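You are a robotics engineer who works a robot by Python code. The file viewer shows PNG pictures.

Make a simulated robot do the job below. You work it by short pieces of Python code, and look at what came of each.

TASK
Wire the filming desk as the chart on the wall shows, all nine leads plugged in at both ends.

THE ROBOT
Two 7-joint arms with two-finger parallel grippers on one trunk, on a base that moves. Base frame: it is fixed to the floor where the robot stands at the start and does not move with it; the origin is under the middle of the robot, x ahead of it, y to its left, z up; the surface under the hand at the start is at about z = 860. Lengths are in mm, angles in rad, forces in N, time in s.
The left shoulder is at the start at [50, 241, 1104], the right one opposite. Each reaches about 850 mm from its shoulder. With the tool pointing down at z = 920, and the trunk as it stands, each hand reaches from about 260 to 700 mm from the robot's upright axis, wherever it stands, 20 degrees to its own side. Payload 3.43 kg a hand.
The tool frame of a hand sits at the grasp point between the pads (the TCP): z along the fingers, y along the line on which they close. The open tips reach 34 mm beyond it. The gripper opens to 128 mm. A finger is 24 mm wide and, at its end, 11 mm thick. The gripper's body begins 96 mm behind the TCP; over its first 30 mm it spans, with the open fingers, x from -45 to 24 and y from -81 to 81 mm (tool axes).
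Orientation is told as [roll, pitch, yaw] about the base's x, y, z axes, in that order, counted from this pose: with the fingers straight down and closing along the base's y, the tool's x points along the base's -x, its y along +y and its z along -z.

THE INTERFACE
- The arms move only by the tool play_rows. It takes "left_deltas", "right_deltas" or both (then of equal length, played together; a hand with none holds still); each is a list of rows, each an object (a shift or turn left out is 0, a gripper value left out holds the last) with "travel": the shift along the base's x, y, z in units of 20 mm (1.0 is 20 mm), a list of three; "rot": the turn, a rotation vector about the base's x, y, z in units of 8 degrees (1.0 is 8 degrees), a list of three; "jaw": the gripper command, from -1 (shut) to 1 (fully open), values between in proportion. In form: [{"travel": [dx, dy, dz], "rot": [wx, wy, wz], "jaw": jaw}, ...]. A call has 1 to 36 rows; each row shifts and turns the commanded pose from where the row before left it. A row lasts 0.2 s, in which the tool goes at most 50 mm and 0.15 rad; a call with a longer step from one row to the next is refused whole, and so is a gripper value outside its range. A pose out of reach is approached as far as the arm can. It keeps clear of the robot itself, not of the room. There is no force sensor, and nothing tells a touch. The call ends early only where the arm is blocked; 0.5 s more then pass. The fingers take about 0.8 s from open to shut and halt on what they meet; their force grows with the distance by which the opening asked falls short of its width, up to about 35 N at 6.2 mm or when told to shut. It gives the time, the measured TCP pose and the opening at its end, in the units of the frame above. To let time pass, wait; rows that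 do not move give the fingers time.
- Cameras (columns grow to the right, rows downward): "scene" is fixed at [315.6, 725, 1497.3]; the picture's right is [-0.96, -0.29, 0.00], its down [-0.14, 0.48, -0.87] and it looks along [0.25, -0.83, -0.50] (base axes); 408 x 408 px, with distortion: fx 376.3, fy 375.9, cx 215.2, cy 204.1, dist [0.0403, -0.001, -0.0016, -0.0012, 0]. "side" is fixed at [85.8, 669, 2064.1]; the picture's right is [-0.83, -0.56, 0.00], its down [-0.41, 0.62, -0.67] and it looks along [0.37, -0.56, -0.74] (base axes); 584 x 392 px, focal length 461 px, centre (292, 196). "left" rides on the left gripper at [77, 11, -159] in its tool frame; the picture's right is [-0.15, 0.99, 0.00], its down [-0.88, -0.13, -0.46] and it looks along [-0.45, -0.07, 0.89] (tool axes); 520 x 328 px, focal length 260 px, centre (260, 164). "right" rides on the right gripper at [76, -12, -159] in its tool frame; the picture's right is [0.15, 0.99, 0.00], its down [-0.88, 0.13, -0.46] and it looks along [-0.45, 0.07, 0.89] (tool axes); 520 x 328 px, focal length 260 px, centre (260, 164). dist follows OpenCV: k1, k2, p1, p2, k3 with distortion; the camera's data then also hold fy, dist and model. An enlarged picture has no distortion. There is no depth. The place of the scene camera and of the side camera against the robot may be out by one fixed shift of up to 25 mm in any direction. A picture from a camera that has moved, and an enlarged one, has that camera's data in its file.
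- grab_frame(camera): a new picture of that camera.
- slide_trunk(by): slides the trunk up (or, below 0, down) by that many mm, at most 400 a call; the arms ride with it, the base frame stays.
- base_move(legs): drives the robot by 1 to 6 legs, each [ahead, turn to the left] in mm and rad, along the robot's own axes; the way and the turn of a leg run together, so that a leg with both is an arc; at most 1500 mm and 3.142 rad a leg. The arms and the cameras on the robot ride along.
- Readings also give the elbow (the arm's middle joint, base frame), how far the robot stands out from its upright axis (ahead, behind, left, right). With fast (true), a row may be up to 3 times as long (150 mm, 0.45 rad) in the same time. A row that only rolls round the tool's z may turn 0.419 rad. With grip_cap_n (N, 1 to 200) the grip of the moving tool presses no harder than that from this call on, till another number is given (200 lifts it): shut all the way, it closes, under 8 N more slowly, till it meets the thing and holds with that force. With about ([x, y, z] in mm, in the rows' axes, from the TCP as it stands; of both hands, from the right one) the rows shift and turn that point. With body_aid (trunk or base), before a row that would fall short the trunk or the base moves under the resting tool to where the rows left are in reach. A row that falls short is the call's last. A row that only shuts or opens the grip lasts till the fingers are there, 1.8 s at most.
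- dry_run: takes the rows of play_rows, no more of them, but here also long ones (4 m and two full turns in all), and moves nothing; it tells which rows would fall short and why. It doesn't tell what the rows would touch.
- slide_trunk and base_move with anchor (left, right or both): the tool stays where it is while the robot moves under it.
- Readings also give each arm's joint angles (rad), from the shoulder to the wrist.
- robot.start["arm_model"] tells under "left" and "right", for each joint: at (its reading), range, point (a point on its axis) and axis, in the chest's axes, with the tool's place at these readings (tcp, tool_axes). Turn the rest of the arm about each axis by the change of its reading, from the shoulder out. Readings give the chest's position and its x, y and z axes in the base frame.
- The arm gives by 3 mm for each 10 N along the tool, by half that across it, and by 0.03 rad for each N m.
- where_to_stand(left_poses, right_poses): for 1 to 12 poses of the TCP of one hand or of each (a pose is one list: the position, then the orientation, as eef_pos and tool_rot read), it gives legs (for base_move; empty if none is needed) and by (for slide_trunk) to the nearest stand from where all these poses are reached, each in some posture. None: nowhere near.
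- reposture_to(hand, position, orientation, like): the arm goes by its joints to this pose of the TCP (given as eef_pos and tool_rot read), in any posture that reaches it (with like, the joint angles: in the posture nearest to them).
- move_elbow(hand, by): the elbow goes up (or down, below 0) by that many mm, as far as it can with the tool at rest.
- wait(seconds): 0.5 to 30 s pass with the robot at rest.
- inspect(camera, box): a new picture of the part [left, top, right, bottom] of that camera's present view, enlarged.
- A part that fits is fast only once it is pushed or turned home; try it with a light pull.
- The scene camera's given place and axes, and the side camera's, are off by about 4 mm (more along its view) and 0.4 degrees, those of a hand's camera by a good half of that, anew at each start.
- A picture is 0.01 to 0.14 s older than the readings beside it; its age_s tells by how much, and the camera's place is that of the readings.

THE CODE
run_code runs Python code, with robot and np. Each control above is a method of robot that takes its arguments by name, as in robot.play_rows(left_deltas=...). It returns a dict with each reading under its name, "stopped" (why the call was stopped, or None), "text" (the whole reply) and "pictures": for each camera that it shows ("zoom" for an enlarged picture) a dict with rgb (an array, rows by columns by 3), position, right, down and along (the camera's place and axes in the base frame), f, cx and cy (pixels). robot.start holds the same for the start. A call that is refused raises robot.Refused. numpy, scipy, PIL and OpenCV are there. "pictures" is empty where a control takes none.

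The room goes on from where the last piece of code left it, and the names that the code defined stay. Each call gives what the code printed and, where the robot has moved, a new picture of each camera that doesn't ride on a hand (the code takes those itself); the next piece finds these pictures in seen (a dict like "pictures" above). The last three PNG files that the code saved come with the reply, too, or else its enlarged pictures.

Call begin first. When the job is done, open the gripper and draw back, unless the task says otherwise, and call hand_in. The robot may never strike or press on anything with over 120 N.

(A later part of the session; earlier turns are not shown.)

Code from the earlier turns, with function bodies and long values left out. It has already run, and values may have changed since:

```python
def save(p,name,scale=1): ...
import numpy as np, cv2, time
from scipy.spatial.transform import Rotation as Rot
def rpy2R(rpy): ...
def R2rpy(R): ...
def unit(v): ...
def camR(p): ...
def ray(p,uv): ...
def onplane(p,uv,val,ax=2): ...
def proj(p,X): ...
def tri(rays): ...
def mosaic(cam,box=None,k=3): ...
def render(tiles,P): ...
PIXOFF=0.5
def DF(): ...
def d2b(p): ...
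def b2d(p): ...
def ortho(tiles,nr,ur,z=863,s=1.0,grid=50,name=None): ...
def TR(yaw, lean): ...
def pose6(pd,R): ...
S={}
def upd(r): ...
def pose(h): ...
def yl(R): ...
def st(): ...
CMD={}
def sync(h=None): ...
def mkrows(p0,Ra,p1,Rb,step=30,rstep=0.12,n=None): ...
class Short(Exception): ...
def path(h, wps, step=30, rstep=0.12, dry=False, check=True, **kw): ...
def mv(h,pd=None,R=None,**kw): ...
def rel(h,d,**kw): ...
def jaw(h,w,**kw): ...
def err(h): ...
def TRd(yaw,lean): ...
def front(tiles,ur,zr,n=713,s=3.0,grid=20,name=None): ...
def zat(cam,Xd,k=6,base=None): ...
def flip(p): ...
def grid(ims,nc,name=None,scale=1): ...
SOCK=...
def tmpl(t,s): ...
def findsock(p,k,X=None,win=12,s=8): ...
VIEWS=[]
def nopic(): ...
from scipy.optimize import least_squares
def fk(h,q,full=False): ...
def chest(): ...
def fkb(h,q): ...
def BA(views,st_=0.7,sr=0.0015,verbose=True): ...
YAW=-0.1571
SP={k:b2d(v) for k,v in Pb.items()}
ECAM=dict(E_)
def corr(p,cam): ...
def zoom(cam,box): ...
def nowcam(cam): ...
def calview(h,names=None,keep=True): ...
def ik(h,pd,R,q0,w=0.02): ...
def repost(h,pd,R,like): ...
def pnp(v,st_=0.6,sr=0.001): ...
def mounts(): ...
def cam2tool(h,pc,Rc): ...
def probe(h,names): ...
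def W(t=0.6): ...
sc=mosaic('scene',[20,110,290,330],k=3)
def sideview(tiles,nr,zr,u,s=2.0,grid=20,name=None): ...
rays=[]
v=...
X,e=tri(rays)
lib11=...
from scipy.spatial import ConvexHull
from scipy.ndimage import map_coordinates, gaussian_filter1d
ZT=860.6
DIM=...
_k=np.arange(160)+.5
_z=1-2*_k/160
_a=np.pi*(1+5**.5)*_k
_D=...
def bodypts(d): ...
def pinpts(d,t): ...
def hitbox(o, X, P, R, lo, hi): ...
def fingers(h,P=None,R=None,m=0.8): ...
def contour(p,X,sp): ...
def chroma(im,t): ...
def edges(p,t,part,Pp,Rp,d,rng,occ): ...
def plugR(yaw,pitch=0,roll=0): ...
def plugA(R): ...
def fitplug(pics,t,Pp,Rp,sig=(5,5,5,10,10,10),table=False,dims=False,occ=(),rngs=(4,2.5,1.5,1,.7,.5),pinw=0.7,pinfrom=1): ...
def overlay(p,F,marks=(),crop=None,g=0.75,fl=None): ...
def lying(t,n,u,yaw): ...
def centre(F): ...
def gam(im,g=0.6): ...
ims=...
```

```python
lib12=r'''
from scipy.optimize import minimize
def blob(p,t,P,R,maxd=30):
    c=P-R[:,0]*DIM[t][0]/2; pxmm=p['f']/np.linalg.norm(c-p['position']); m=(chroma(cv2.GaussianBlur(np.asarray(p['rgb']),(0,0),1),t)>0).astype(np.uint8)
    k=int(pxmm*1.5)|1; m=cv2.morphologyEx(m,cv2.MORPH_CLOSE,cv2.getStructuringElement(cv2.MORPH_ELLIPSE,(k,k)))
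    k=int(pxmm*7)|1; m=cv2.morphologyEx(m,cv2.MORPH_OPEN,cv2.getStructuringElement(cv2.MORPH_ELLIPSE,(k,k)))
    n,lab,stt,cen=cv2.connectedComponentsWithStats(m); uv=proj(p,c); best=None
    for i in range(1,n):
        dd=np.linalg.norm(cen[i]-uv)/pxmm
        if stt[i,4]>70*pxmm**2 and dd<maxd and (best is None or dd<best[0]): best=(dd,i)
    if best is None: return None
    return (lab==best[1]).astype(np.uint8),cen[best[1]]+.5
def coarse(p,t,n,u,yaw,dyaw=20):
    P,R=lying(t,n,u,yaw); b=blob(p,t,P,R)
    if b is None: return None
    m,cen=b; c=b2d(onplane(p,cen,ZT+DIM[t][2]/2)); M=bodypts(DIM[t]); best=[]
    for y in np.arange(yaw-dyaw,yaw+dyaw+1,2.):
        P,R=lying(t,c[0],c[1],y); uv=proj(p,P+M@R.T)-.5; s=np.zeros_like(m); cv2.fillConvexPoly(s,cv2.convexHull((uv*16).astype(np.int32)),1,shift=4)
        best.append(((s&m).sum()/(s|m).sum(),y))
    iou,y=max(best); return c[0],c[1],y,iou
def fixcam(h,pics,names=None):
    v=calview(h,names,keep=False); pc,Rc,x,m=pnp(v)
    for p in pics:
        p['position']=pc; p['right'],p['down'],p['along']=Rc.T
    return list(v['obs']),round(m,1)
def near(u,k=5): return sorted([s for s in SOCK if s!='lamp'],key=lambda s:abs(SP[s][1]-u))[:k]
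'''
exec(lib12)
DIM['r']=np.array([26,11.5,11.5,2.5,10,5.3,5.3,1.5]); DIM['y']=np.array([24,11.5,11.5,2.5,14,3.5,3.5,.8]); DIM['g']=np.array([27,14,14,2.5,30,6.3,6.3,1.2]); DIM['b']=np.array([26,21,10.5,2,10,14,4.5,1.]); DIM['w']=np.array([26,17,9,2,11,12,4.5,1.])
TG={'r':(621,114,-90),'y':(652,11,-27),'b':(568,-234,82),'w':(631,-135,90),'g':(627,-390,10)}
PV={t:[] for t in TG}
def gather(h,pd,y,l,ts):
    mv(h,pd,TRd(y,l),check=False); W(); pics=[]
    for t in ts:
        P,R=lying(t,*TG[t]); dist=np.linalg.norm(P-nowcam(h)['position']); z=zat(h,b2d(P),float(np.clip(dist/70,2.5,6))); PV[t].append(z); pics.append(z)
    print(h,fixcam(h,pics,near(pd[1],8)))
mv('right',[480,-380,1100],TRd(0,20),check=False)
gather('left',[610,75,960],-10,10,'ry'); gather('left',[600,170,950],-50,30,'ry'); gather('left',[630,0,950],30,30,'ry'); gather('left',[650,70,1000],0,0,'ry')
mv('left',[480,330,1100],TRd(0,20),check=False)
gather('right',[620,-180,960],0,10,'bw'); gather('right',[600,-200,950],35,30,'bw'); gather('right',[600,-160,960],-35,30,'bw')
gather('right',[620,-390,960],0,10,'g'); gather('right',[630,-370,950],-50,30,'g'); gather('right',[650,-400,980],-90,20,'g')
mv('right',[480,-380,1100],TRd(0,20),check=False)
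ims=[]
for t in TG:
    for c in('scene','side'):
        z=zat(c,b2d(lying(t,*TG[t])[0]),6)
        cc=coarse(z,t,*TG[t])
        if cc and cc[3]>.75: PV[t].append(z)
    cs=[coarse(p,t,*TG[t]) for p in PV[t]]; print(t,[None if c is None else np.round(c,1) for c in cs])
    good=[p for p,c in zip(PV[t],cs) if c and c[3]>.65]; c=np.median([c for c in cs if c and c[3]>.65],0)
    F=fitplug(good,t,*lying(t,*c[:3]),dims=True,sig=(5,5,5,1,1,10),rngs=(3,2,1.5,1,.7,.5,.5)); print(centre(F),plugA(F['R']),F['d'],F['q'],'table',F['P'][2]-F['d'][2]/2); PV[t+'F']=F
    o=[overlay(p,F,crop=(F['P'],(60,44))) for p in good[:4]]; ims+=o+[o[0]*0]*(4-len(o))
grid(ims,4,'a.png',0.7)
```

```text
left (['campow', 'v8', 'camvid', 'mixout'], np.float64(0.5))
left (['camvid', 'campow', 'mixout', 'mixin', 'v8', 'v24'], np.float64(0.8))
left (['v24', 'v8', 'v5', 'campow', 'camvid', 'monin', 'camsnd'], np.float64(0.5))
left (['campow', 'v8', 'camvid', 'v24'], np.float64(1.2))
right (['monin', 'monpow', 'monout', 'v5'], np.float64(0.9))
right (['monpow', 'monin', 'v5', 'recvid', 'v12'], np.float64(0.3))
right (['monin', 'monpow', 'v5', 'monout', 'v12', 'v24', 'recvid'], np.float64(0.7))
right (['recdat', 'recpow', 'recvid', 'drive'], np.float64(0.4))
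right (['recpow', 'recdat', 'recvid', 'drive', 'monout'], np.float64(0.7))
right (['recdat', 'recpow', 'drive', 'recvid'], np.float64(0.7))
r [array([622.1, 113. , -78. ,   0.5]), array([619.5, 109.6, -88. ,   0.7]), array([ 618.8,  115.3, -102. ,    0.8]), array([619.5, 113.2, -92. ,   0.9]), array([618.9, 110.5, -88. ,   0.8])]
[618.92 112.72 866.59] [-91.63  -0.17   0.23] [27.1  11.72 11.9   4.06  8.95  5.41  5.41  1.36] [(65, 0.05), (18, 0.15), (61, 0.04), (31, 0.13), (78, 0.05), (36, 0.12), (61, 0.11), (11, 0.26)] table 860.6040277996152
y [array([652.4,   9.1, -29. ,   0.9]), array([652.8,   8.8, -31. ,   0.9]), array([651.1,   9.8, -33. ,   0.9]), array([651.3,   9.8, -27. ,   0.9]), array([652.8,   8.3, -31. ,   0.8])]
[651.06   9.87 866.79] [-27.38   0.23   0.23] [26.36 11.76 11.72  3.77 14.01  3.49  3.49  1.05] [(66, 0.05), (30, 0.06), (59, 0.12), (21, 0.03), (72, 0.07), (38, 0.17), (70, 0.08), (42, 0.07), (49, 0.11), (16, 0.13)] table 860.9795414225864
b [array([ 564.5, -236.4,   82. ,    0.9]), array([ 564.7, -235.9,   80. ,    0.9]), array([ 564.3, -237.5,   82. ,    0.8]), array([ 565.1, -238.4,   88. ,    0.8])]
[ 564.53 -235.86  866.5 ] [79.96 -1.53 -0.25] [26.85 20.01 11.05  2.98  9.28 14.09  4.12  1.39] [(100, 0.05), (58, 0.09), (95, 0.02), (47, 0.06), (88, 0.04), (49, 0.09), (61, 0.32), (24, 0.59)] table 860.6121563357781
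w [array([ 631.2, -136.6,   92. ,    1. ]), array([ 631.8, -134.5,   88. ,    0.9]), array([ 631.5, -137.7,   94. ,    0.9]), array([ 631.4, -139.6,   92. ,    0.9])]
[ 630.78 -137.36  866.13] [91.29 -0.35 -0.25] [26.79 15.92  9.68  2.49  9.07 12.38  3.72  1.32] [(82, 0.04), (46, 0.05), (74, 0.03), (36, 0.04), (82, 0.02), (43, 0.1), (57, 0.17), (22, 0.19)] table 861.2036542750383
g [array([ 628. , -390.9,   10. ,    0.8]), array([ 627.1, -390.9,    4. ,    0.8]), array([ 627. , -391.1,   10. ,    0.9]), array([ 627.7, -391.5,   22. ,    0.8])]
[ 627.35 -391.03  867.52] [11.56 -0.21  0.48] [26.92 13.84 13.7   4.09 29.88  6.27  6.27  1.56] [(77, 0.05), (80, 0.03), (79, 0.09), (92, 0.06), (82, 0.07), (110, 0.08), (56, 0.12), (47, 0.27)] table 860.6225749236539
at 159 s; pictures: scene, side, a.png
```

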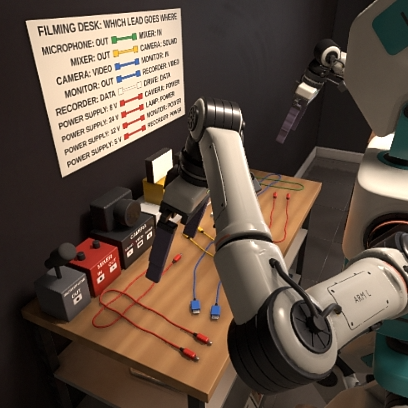

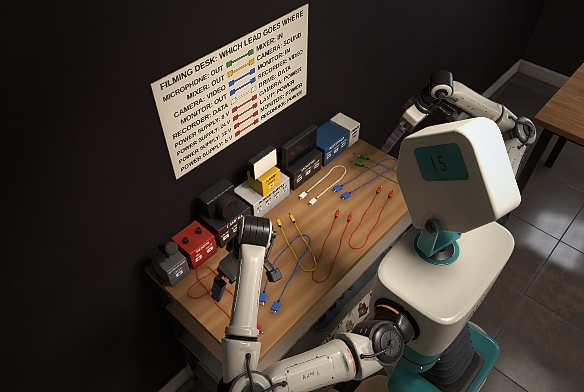

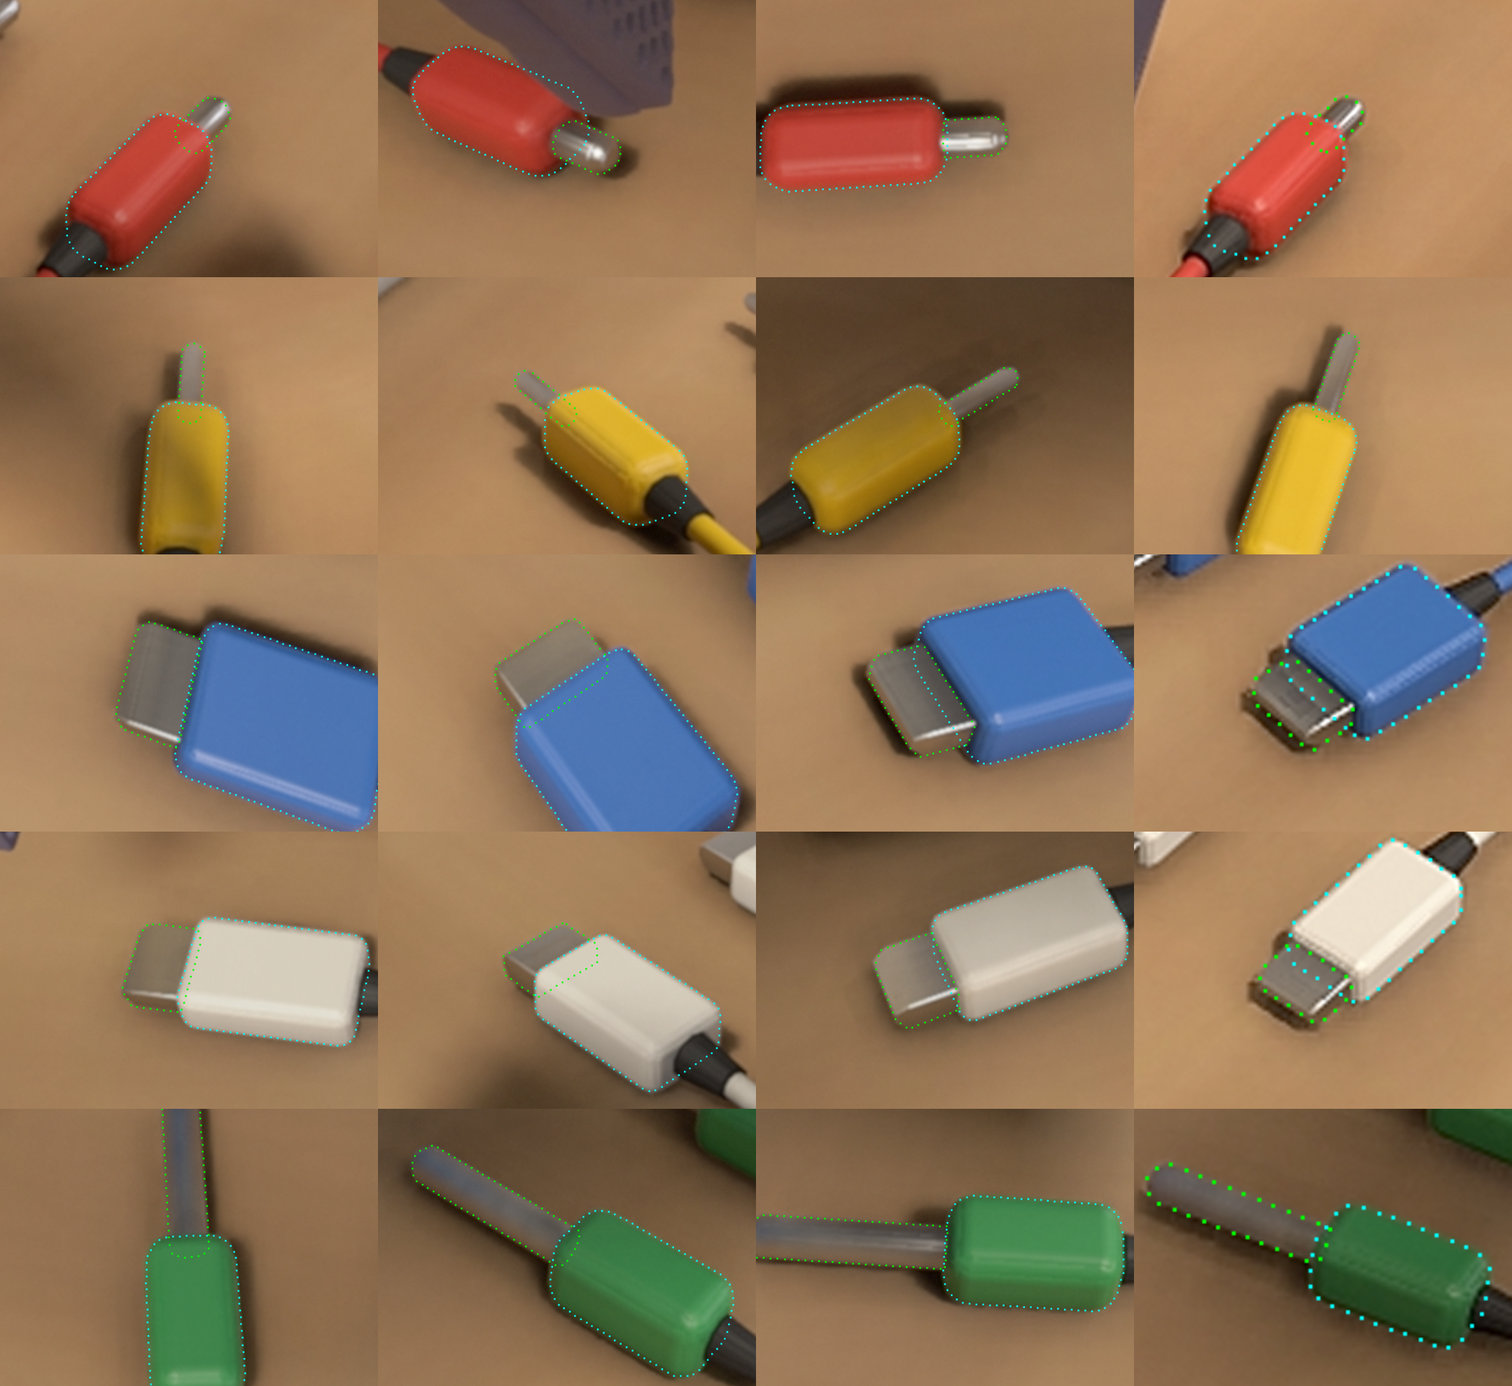

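```python
DIM['r']=np.array([27,11.8,11.8,4,9,5.45,5.45,1.4]); DIM['y']=np.array([26.5,11.8,11.8,3.8,14,3.5,3.5,1.05]); DIM['g']=np.array([27,13.8,13.8,4.1,29.9,6.3,6.3,1.55]); DIM['b']=np.array([26.9,20,11,3,9.2,14.05,4.2,1.35]); DIM['w']=np.array([26.8,15.95,9.9,2.55,9.05,12.3,3.9,1.3]); ZT=860.7
lib13=r'''
def est(h,p=None):
    p=p or nowcam(h); P1,R1=cam2tool(h,np.array(p['position']),camR(p)); P2,R2=pose(h)
    return .62*P1+.38*P2, Rot.from_matrix([R1,R2]).mean([.7,.3]).as_matrix()
def trim(h,rot=True):
    P,R=est(h); CMD[h]=(P,R if rot else CMD[h][1])
def goto(h,pd,R=None,tol=1.2,**kw):
    R=CMD[h][1] if R is None else R; kw.setdefault('check',False)
    mv(h,pd,R,**kw); W(.5); P,Rm=est(h)
    e=np.linalg.norm(b2d(P)-pd)
    if e>12: print('far off',b2d(P)); st(); sync(h); raise Short('off')
    if e>tol:
        CMD[h]=(P,Rm); mv(h,pd,R); W(.5)
def go(h,pd=None,R=None,**kw): return gop(h,[(pd,R)],**kw)
def gop(h,wps,**kw):
    path(h,wps,check=False,**kw); e,er=err(h)
    if np.linalg.norm(e)>10 or np.linalg.norm(er)>2.5: print('OFF',h,e,er); st(); sync(h); raise Short('off')
def graspose(P,Rp,lean=18,back=3.5,clear=0.8,roll=0):
    yaw=plugA(Rp)[0]; l=np.radians(lean); fw=np.array([np.cos(np.radians(yaw)),np.sin(np.radians(yaw)),0])
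    pd=b2d(P)-fw*(back+12*np.cos(l)+34*np.sin(l)); pd[2]=ZT+clear+12*np.sin(l)+34*np.cos(l); return pd,TRd(yaw,lean)
def look(h,t,n,u,yaw,dyaw=20):
    P,R=lying(t,n,u,yaw); base=nowcam(h); dist=np.linalg.norm(P-base['position'])
    z=zat(h,[n,u,ZT+5],float(np.clip(dist/90,2,5)),base); c=coarse(z,t,n,u,yaw,dyaw)
    if c is None: save(flip(z),'a.png'); raise Short('no plug seen')
    P,R=lying(t,*c[:3]); z=zat(h,b2d(P-R[:,0]*8),float(np.clip(dist/62,2.5,6)),base)
    F=fitplug([z],t,P,R,table=0.1,occ=fingers(h),rngs=(3,2,1.2,.7,.5),sig=(5,5,5,10,10,10)); F['pic']=z; F['iou']=c[3]
    print('plug',t,centre(F),plugA(F['R'])[0].round(1),'iou %.2f'%c[3],F['q']); return F
def hover(h,t,n,u,yaw,lean=18,up=45,via=None,dyaw=20):
    pd,R=graspose(*lying(t,n,u,yaw),lean=lean); jaw(h,90)
    gop(h,(via or [])+[(pd+[0,0,up],R)]); W(.5); trim(h); F=look(h,t,n,u,yaw,dyaw); return F
HELD={}
def grasp(h,F,lean=18,back=3.5,clear=0.8,gap=12,off=0):
    t=F['t']; pd,R=graspose(F['P'],F['R'],lean,back,clear); pd=pd+off*b2d(F['R'][:,1]); jaw(h,DIM[t][1]+gap)
    goto(h,pd+[0,0,17],R,step=15); trim(h)
    mv(h,pd+[0,0,2.5],R,step=6); W(.5); trim(h,False); mv(h,pd,R,step=3); W(.5)
    P,_=est(h); print('down',b2d(P)-pd)
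    w=jaw(h,0); W(.5); print('width',S[h+'_gripper_width'])
    P,Rt=est(h); Pp=F['P']-Rt[:,1]*((F['P']-P)@Rt[:,1]); Rp=plugR(yl(Rt)[0])
    z=zat(h,b2d(Pp-Rp[:,0]*8),3.2); Pc,Rc=cam2tool(h,z['position'],camR(z))
    G=fitplug([z],t,Pp,Rp,table=0.1,occ=fingers(h,Pc,Rc),rngs=(2.5,1.5,1,.6,.5),sig=(3,2,2,3,3,3)); G['pic']=z
    HELD[h]=dict(t=t,P=Rc.T@(G['P']-Pc),R=Rc.T@G['R'],lean=lean); print('in hand',HELD[h]['P'],plugA(G['R'])-[yl(Rc)[0],0,0],G['q']); return G
'''
exec(lib13)
F=hover('left','y',631,-35,-27,via=[([560,60,1010],TRd(-27,18))]); st()
save(overlay(F['pic'],F,crop=(F['P'],(90,60))),'a.png')
```

```text
OFF left [ 4.73 -6.91 -0.94] [1.37 1.77 4.01]
left d [624.89 -36.38 941.6 ] yaw,lean,roll [-23.    15.81   0.5 ] w 89.9 q [ 1.8   0.12 -1.69  1.31 -1.53  1.36 -2.34] elb [ 430.  257. 1172.]
right d [ 479.19 -380.21 1099.9 ] yaw,lean,roll [ 0.01 20.34  0.16] w 127.8 q [ 2.36  1.34 -1.69  1.96 -1.36  1.81 -2.5 ] elb [ 192. -537. 1168.]
clock 162.9 chest [78.1, -12.4, 1103.8] base [79.1, -12.7, -0.161] stopped None
Traceback (most recent call last):
  File "code21", line 46, in <module>
    F=hover('left','y',631,-35,-27,via=[([560,60,1010],TRd(-27,18))]); st()
Short: off
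at 163 s; pictures: scene, side
```

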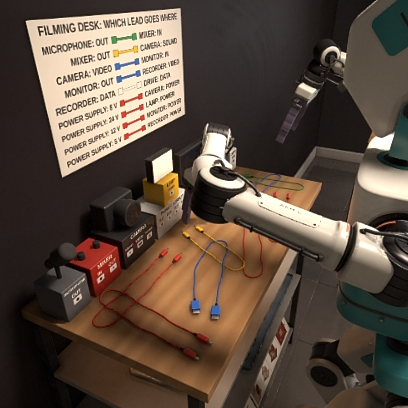

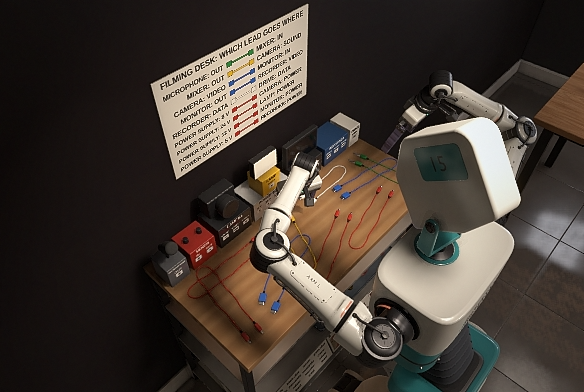

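```python
lib14=r'''
def path(h,wps,step=30,rstep=0.12,dry=False,check=True,**kw):
    p,R=CMD[h]; rows=[]
    for pd,Rn in wps:
        p1=p if pd is None else d2b(pd); R1=R if Rn is None else Rn
        rows+=mkrows(p,R,p1,R1,200 if dry else step,1.0 if dry else rstep); p,R=p1,R1
    if dry:
        r=robot.dry_run(**{h+'_deltas':rows[:36]}); print(h,'dry:',r['text'][:420]); return 'every row is in reach' in r['text']
    for i in range(0,len(rows),36):
        r=upd(robot.play_rows(**{h+'_deltas':rows[i:i+36]},**kw))
        odd=[l for l in r['text'].split('\n') if 'reach' in l or 'block' in l or 'short' in l]
        if r['stopped'] or odd:
            sync(h); print('STOPPED',r['stopped'],odd); st(); raise Short(r['stopped'])
    pm,Rm=pose(h); e=np.linalg.norm(pm-p); er=np.linalg.norm(Rot.from_matrix(Rm@R.T).as_rotvec())
    CMD[h]=(p,R)
    if check and (e>8 or er>0.04):
        print('OFF',e,er); sync(h); st(); raise Short('off')
    return r
'''
exec(lib14)
F=hover('left','y',631,-35,-27); st()
save(overlay(F['pic'],F,crop=(F['P'],(90,60))),'a.png')
```

```text
plug y [631.45 -34.09 866.6 ] -24.5 iou 0.86 [(69, 0.06), (30, 0.05)]
left d [618.51 -28.08 945.  ] yaw,lean,roll [-27.07  18.16  -0.11] w 89.9 q [ 1.8   0.19 -1.68  1.42 -1.56  1.31 -2.37] elb [ 430.  279. 1173.]
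right d [ 480.51 -380.91 1100.2 ] yaw,lean,roll [ 0.05 20.34  0.27] w 127.8 q [ 2.36  1.34 -1.69  1.96 -1.36  1.81 -2.5 ] elb [ 193. -538. 1167.]
clock 164.3 chest [78.1, -12.4, 1103.7] base [79.1, -12.7, -0.161] stopped None
at 164 s; pictures: scene, side, a.png
```

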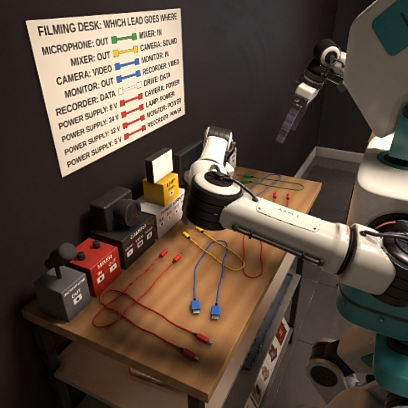

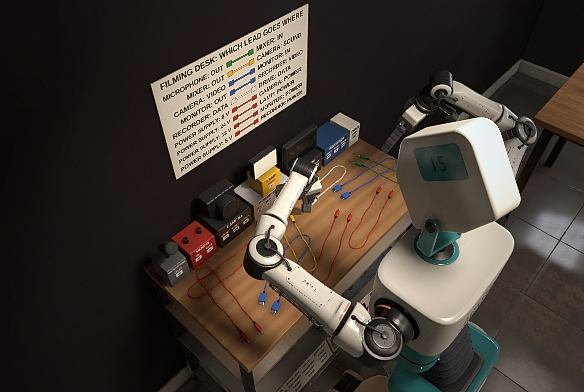

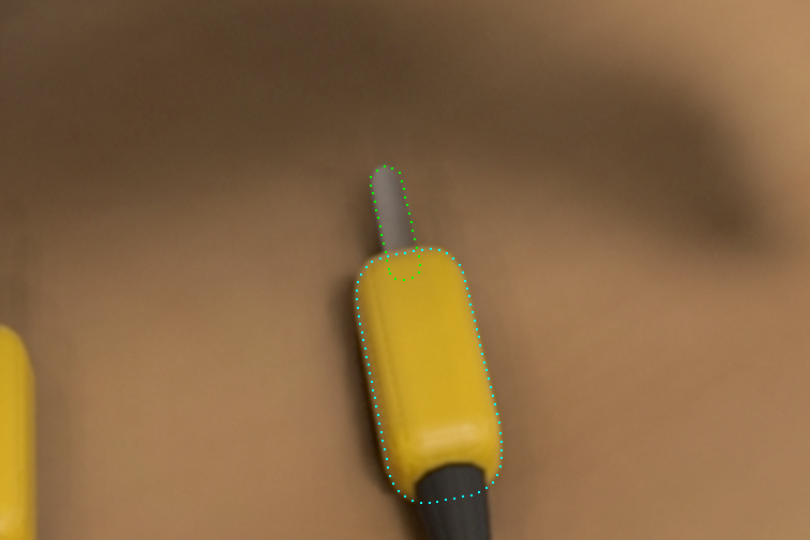

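```python
jaw('right',128)
go('right',[590,-260,945],TRd(35,35))
G=grasp('left',F); st()
z=zat('right',centre(G),4)
grid([overlay(G['pic'],G,crop=(G['P'],(80,60))),overlay(z,G,crop=(G['P'],(80,60)))],2,'a.png')
```

```text
down [-0.84  1.95  0.03]
width 10.6
in hand [-14.54  -0.84  37.57] [ 0.54  0.03 -0.01] [(13, 0.16), (25, 0.11)]
left d [619.06 -29.   897.4 ] yaw,lean,roll [-24.48  17.82   0.11] w 10.6 q [ 1.75  0.17 -1.75  1.42 -1.61  1.25 -2.29] elb [ 434.  273. 1152.]
right d [ 590.25 -260.66  943.4 ] yaw,lean,roll [35.03 35.07 -0.14] w 127.8 q [ 1.95  1.22 -1.9   1.99 -1.54  0.94 -2.98] elb [ 245. -525. 1142.]
clock 173.7 chest [78.3, -12.2, 1101.5] base [79.1, -12.7, -0.161] stopped None
at 174 s; pictures: scene, side, a.png
```

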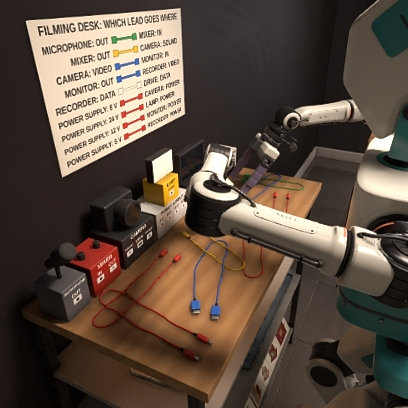

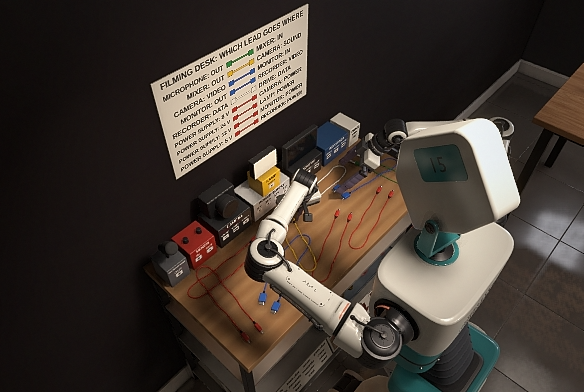

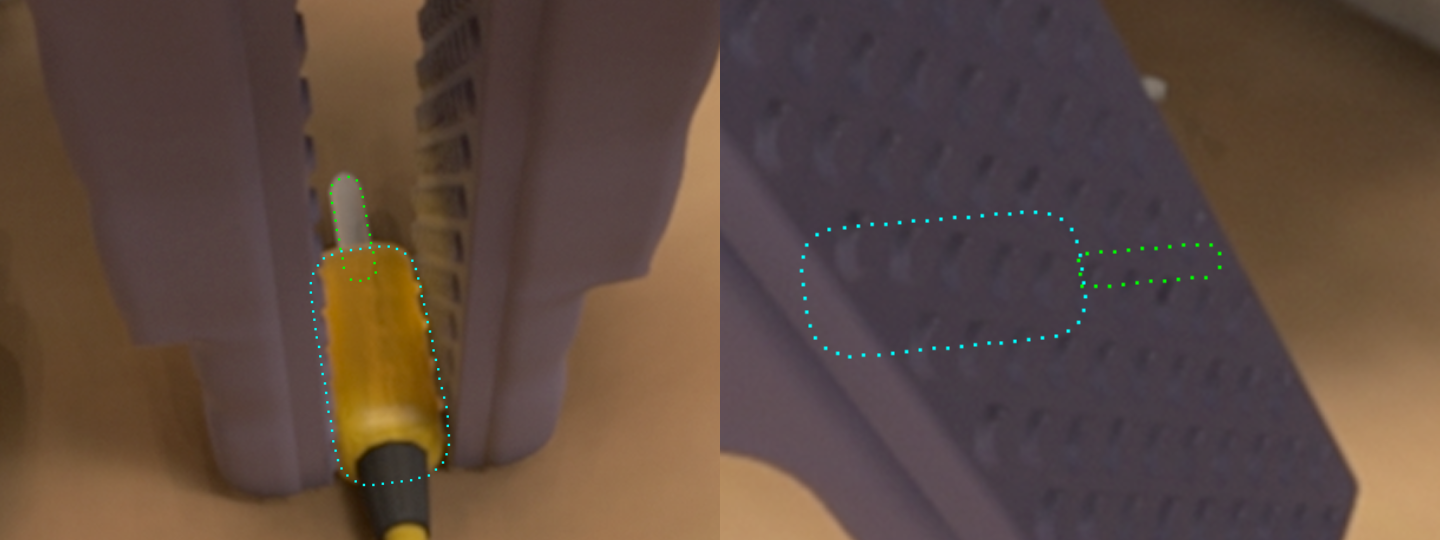

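```python
rel('left',[0,0,30],step=10)
go('right',[540,-250,1020],TRd(30,30))
wps=[([560,40,1050],TRd(-15,25)),([530,130,1200],TRd(0,45)),([540,190,1340],TRd(0,65))]
path('left',wps,dry=True)
gop('left',wps[:2],step=20); W(); st()
save(zoom('scene',[110,130,330,350]),'a.png',2)
```

```text
left dry: every row is in reach
left d [ 527.92  130.3  1201.6 ] yaw,lean,roll [ 0.22 45.09  0.32] w 10.6 q [ 2.36  0.66 -1.5   1.97 -1.54  1.65 -1.83] elb [ 311.  415. 1286.]
right d [ 540.9  -249.55 1019.2 ] yaw,lean,roll [30.17 30.02 -0.15] w 127.8 q [ 2.12  1.22 -1.78  2.1  -1.44  1.25 -2.77] elb [ 238. -524. 1166.]
clock 180.7 chest [77.9, -12.8, 1102.9] base [79.1, -12.7, -0.161] stopped None
at 181 s; pictures: scene, side, a.png
```

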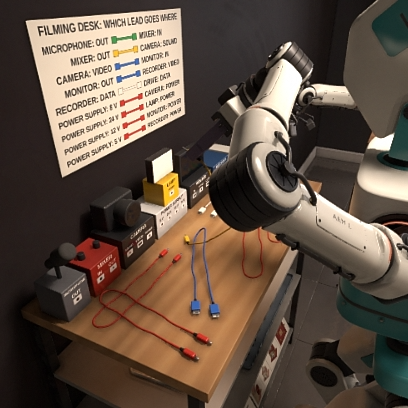

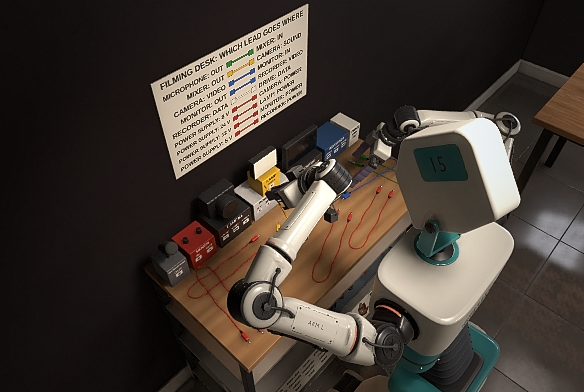

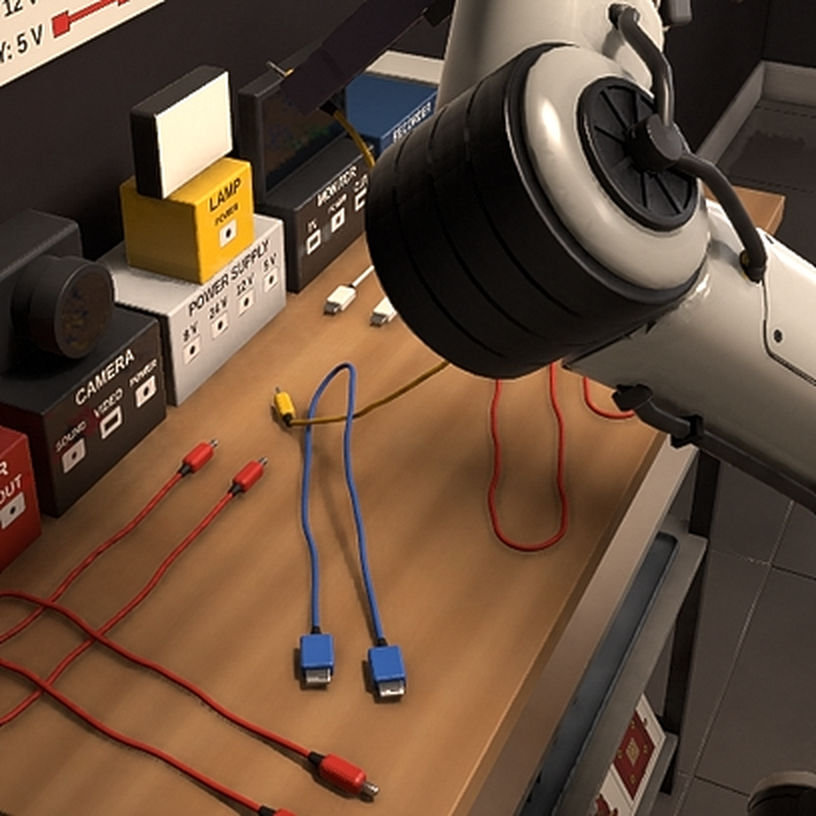

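```python
go('left',[530,130,1270],TRd(0,55),step=12); W(); a=zoom('scene',[130,160,300,330]); a2=flip(zat('right',[540,80,930],1.5))
go('left',[540,130,1350],TRd(0,65),step=12); W(1.5); st()
b=zoom('scene',[130,160,300,330]); b2=flip(zat('right',[540,80,930],1.5)); grid([a,a2,b,b2],2,'a.png',1.3)
```

```text
left d [ 540.   130.7 1350.5] yaw,lean,roll [-0.05 65.09  0.  ] w 10.6 q [ 2.51  0.6  -1.43  1.79 -1.72  1.64 -1.97] elb [ 287.  399. 1322.]
right d [ 540.92 -249.65 1019.2 ] yaw,lean,roll [30.17 30.02 -0.15] w 127.8 q [ 2.12  1.22 -1.78  2.1  -1.44  1.25 -2.77] elb [ 238. -524. 1166.]
clock 186.3 chest [77.2, -12.6, 1104.1] base [79.1, -12.7, -0.161] stopped None
at 186 s; pictures: scene, side, a.png
```

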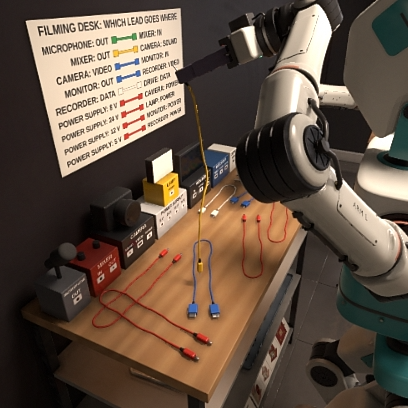

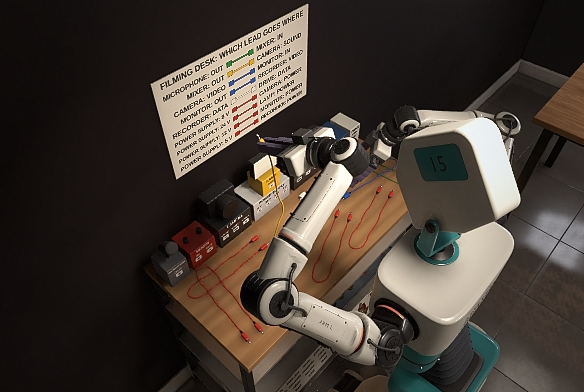

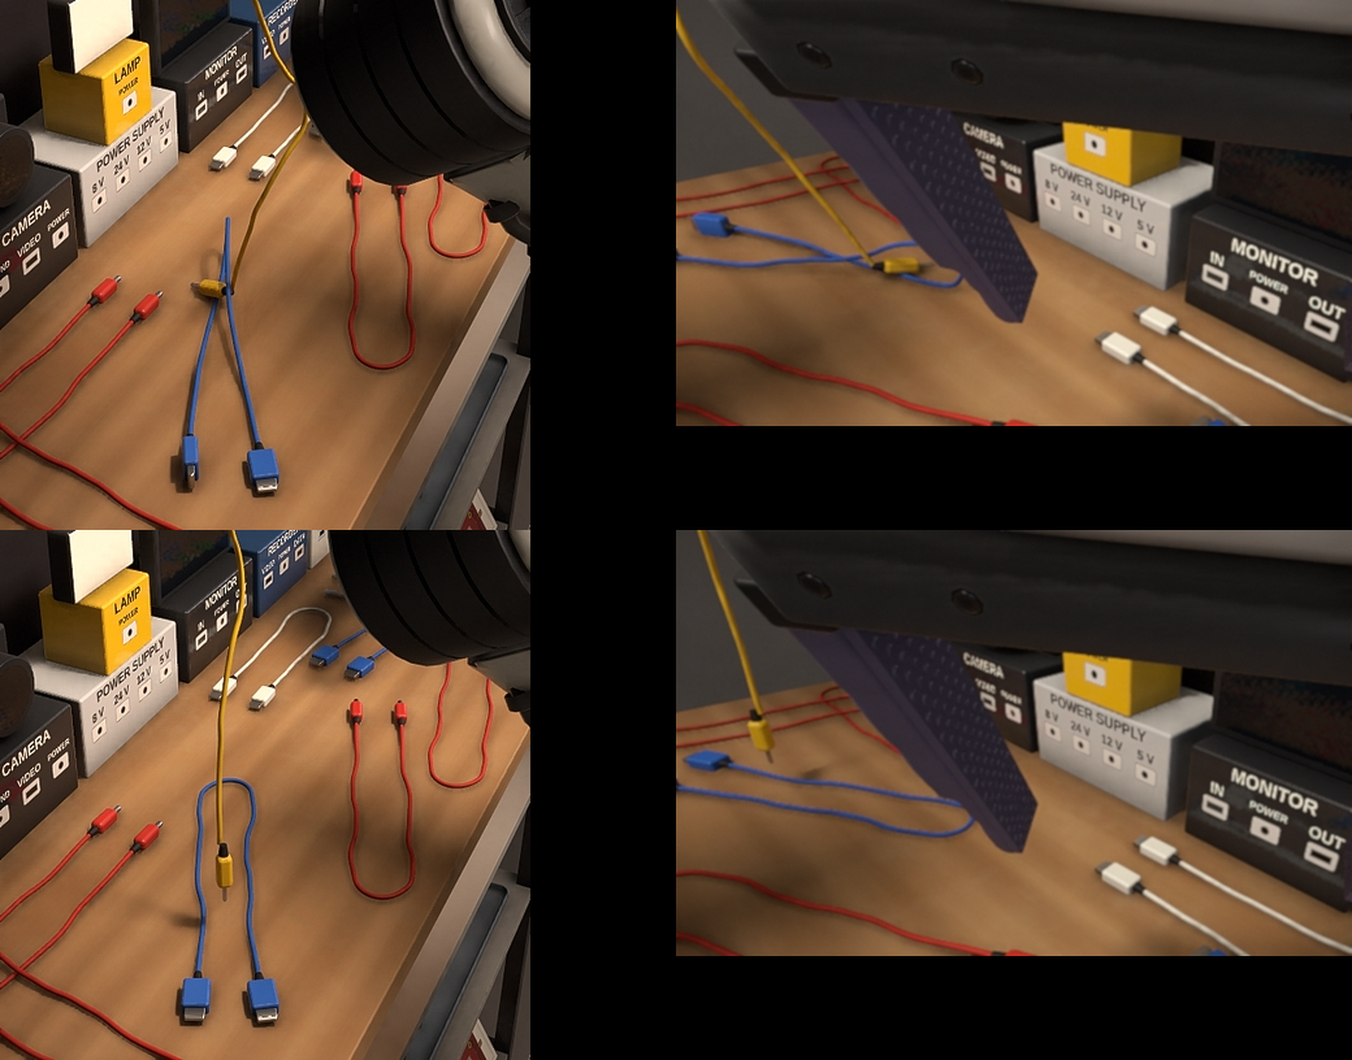

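```python
go('right',[540,-300,1020],TRd(20,30))
go('left',[620,35,1350],TRd(0,65),step=10); W(1.5)
go('left',[610,35,1322],step=6); 
gop('left',[([560,40,1280],TRd(0,58)),([530,80,1200],TRd(0,45))],step=10); W(); a=zoom('scene',[130,160,300,330])
gop('left',[([520,170,1080],TRd(0,30)),([590,246,980],TRd(0,18))],step=15); W(); st()
b=zoom('scene',[90,160,300,370]); grid([a,b],2,'a.png',1.5)
save(flip(nowcam('right')),'b.png',1.5)
```

```text
left d [591.32 246.45 982.3 ] yaw,lean,roll [-0.06 18.11  0.16] w 10.6 q [ 1.93  0.91 -1.7   1.84 -1.57  1.47 -2.21] elb [ 323.  470. 1174.]
right d [ 539.67 -301.18 1018.8 ] yaw,lean,roll [20.15 29.97  0.05] w 127.8 q [ 2.13  1.31 -1.77  2.1  -1.5   1.32 -2.69] elb [ 214. -535. 1152.]
clock 205.2 chest [78.1, -12.6, 1104.6] base [79.1, -12.7, -0.161] stopped None
at 205 s; pictures: scene, side, a.png, b.png
```

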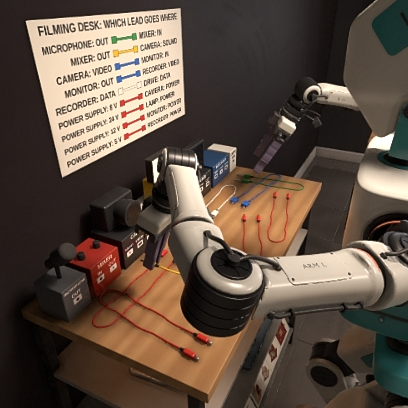

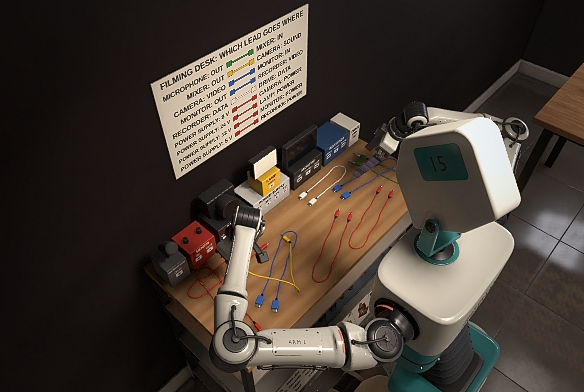

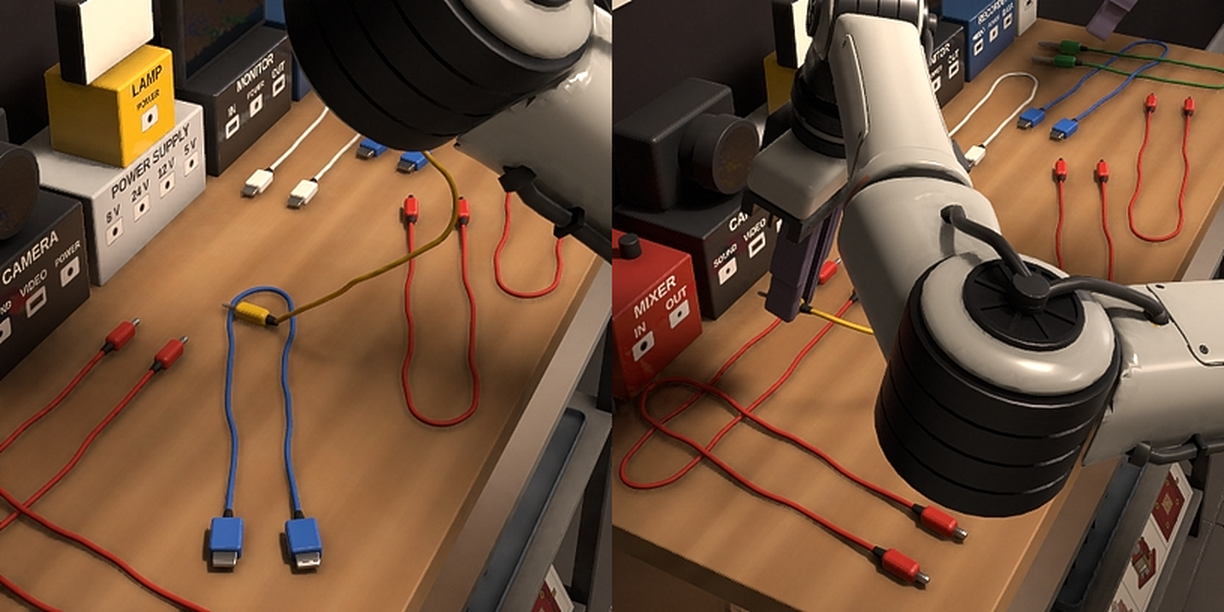

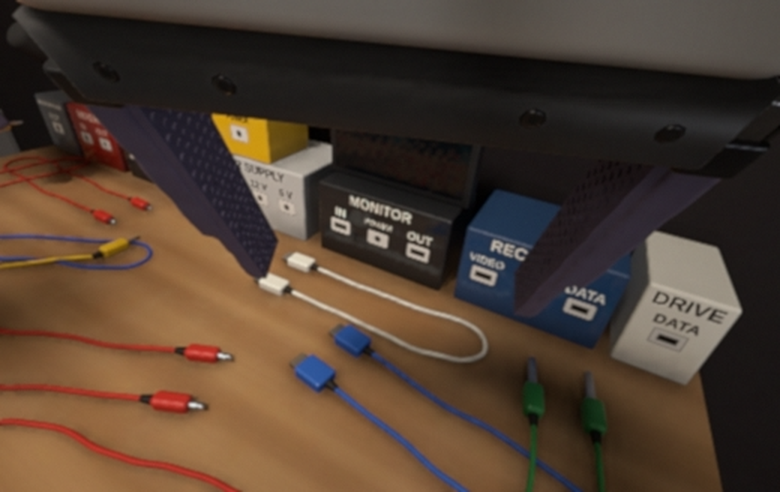

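```python
lib15=r'''
OTH={'left':'right','right':'left'}
def setcam(p,pc,Rc): p['position']=pc; p['right'],p['down'],p['along']=Rc.T; return p
def locate(h,k,m=6):
    names=near(SP[k][1],m)+(['lamp'] if k=='lamp' and LAMPOK else [])
    v=calview(h,names,keep=False); pc,Rc,x,mm=pnp(v); return pc,Rc,list(v['obs']),mm
LAMPOK=False
def toolfor(h,k,gap,dyaw=0,dpitch=0):
    # tool pose that puts the pin's tip `gap` in front of socket k, on its axis
    H=HELD[h]; Rp=plugR(dyaw,dpitch); R=Rp@H['R'].T; tip=d2b(SP[k]-[gap,0,0]); Pp=tip-Rp[:,0]*DIM[H['t']][4]
    return b2d(Pp-R@H['P']),R
def measure(h,k,others=('o','scene'),sig=(1.5,.7,1.5,1,4,1.5),rngs=(2.5,1.5,1,.7,.5),store=True,pinfrom=0):
    H=HELD[h]; t=H['t']; pc,Rc,ob,mm=locate(h,k); Pt,Rt=cam2tool(h,pc,Rc); P=Pt+Rt@H['P']; R=Rt@H['R']; occ=fingers(h,Pt,Rt); info=[(len(ob),round(mm,1))]
    pics=[setcam(zat(h,b2d(P-R[:,0]*(13-DIM[t][4]/2)),3.6),pc,Rc)]
    for c in others:
        if c=='o':
            c=OTH[h]; p2,R2,ob2,mm2=locate(c,k,7); info.append((len(ob2),round(mm2,1))); occ=occ+fingers(c,*cam2tool(c,p2,R2))
            pics.append(setcam(zat(c,b2d(P),float(np.clip(np.linalg.norm(P-p2)/60,3,6))),p2,R2))
        else: pics.append(zat(c,b2d(P),6))
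    F=fitplug(pics,t,P,R,sig=sig,occ=occ,rngs=rngs,pinfrom=pinfrom,pinw=1.0); F['pics']=pics; F['tool']=(Pt,Rt)
    dP=R.T@(F['P']-P); dR=np.degrees(Rot.from_matrix(R.T@F['R']).as_rotvec())
    if store: H['P']=Rt.T@(F['P']-Pt); H['R']=Rt.T@F['R']
    tip=b2d(F['P']+F['R'][:,0]*DIM[t][4])-SP[k]; F['tip']=tip
    print('tip-sock',tip,'ang',plugA(F['R']),'shift in hand',dP,dR,info,F['q']); CMD[h]=(Pt,Rt) if store else CMD[h]
    return F
def show(F,k=None,name='a.png',size=(56,44)):
    c=F['P']+F['R'][:,0]*(DIM[F['t']][4]/2-2); grid([overlay(p,F,marks=[d2b(SP[k])] if k else [],crop=(c,size)) for p in F['pics']],3,name)
'''
exec(lib15)
pd,R=toolfor('left','mixout',12); print(pd,yl(R))
gop('left',[(pd+[-30,0,10],R),(pd,R)],step=12); W()
jaw('right',0)
wps=[([560,-120,1000],TRd(35,35)),([600,20,960],TRd(50,42))]; 
if path('right',wps,dry=True): gop('right',wps)
W(); st(); save(flip(nowcam('right')),'b.png',1.5)
F=measure('left','mixout'); show(F,'mixout')
```

```text
[662.72 247.21 932.06] [-0.54 17.74  0.27]
right dry: every row is in reach
left d [662.03 247.53 932.9 ] yaw,lean,roll [-0.68 17.71  0.55] w 10.6 q [ 1.8   0.77 -1.74  1.55 -1.63  1.35 -2.36] elb [ 359.  441. 1157.]
right d [601.74  18.98 956.7 ] yaw,lean,roll [50.04 42.23 -0.04] w 0.0 q [ 1.83  0.53 -1.79  1.86 -1.78  0.77 -2.53] elb [ 398. -383. 1172.]
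clock 212.9 chest [78.1, -13.4, 1105.2] base [79.1, -12.7, -0.161] stopped None
tip-sock [-12.99   0.59   1.97] ang [0.28 2.58 0.15] shift in hand [-0.3   0.01  0.27] [-0.03 -2.57  0.39] [(5, np.float64(0.3)), (2, np.float64(0.2))] [(13, 0.06), (26, 0.12), (0, None), (0, None), (1, 0.99), (7, 0.07)]
at 213 s; pictures: scene, side, b.png, a.png
```

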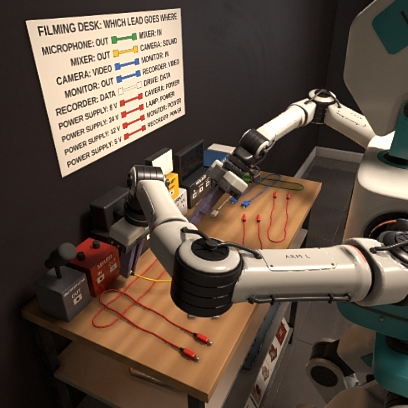

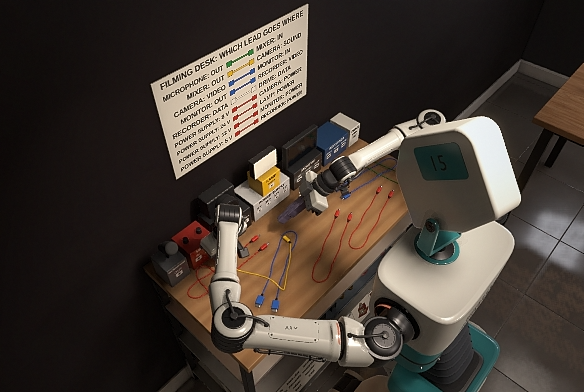

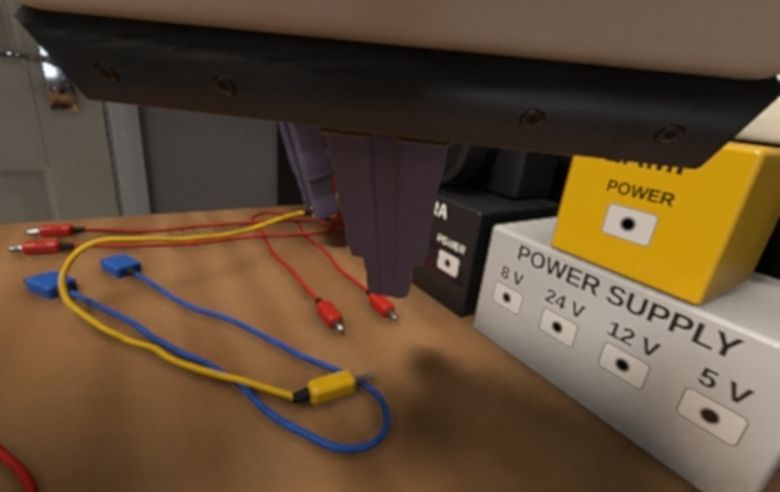

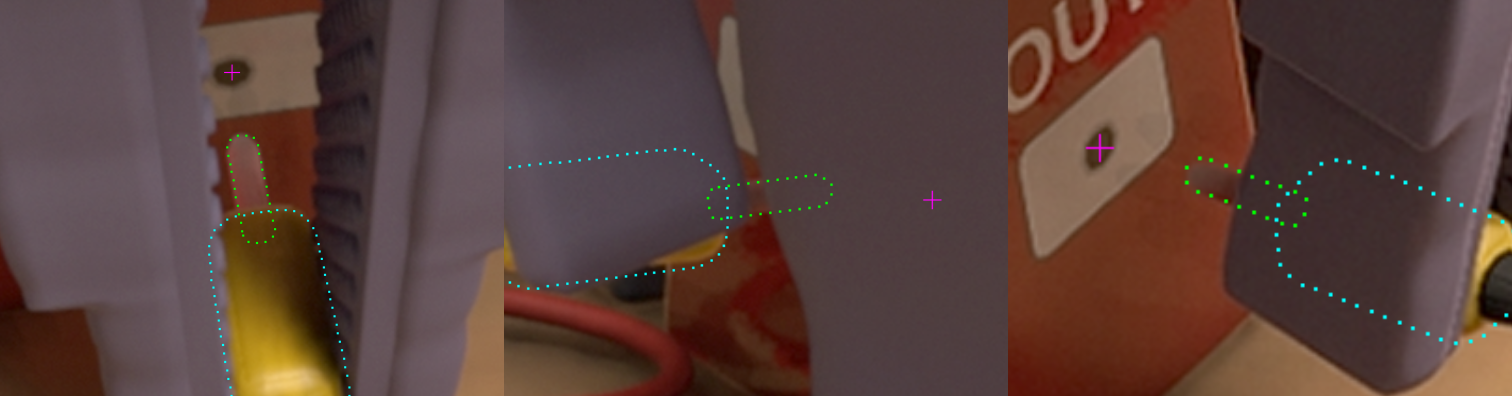

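```python
jaw('right',128)
wps=[([610,40,950],TRd(60,42))]
if path('right',wps,dry=True): gop('right',wps)
W(); st(); save(flip(nowcam('right')),'b.png',1.5)
F=measure('left','mixout'); show(F,'mixout')
```

```text
right dry: every row is in reach
left d [662.03 247.53 933.  ] yaw,lean,roll [-0.68 17.71  0.55] w 10.6 q [ 1.8   0.77 -1.74  1.55 -1.63  1.35 -2.36] elb [ 359.  441. 1157.]
right d [610.23  42.09 948.9 ] yaw,lean,roll [59.84 42.23 -0.04] w 127.8 q [ 1.76  0.48 -1.76  1.72 -1.59  0.73 -2.89] elb [ 406. -365. 1158.]
clock 215.6 chest [78.1, -13.4, 1105.2] base [79.1, -12.7, -0.161] stopped None
tip-sock [-13.08   0.58   1.98] ang [ 0.04  1.9  -0.08] shift in hand [-0.08  0.1   0.15] [-0.25  0.68 -0.24] [(5, np.float64(0.3)), (5, np.float64(0.4))] [(11, 0.11), (26, 0.12), (5, 0.09), (35, 0.13), (0, None), (8, 0.1)]
at 216 s; pictures: scene, side, b.png, a.png
```

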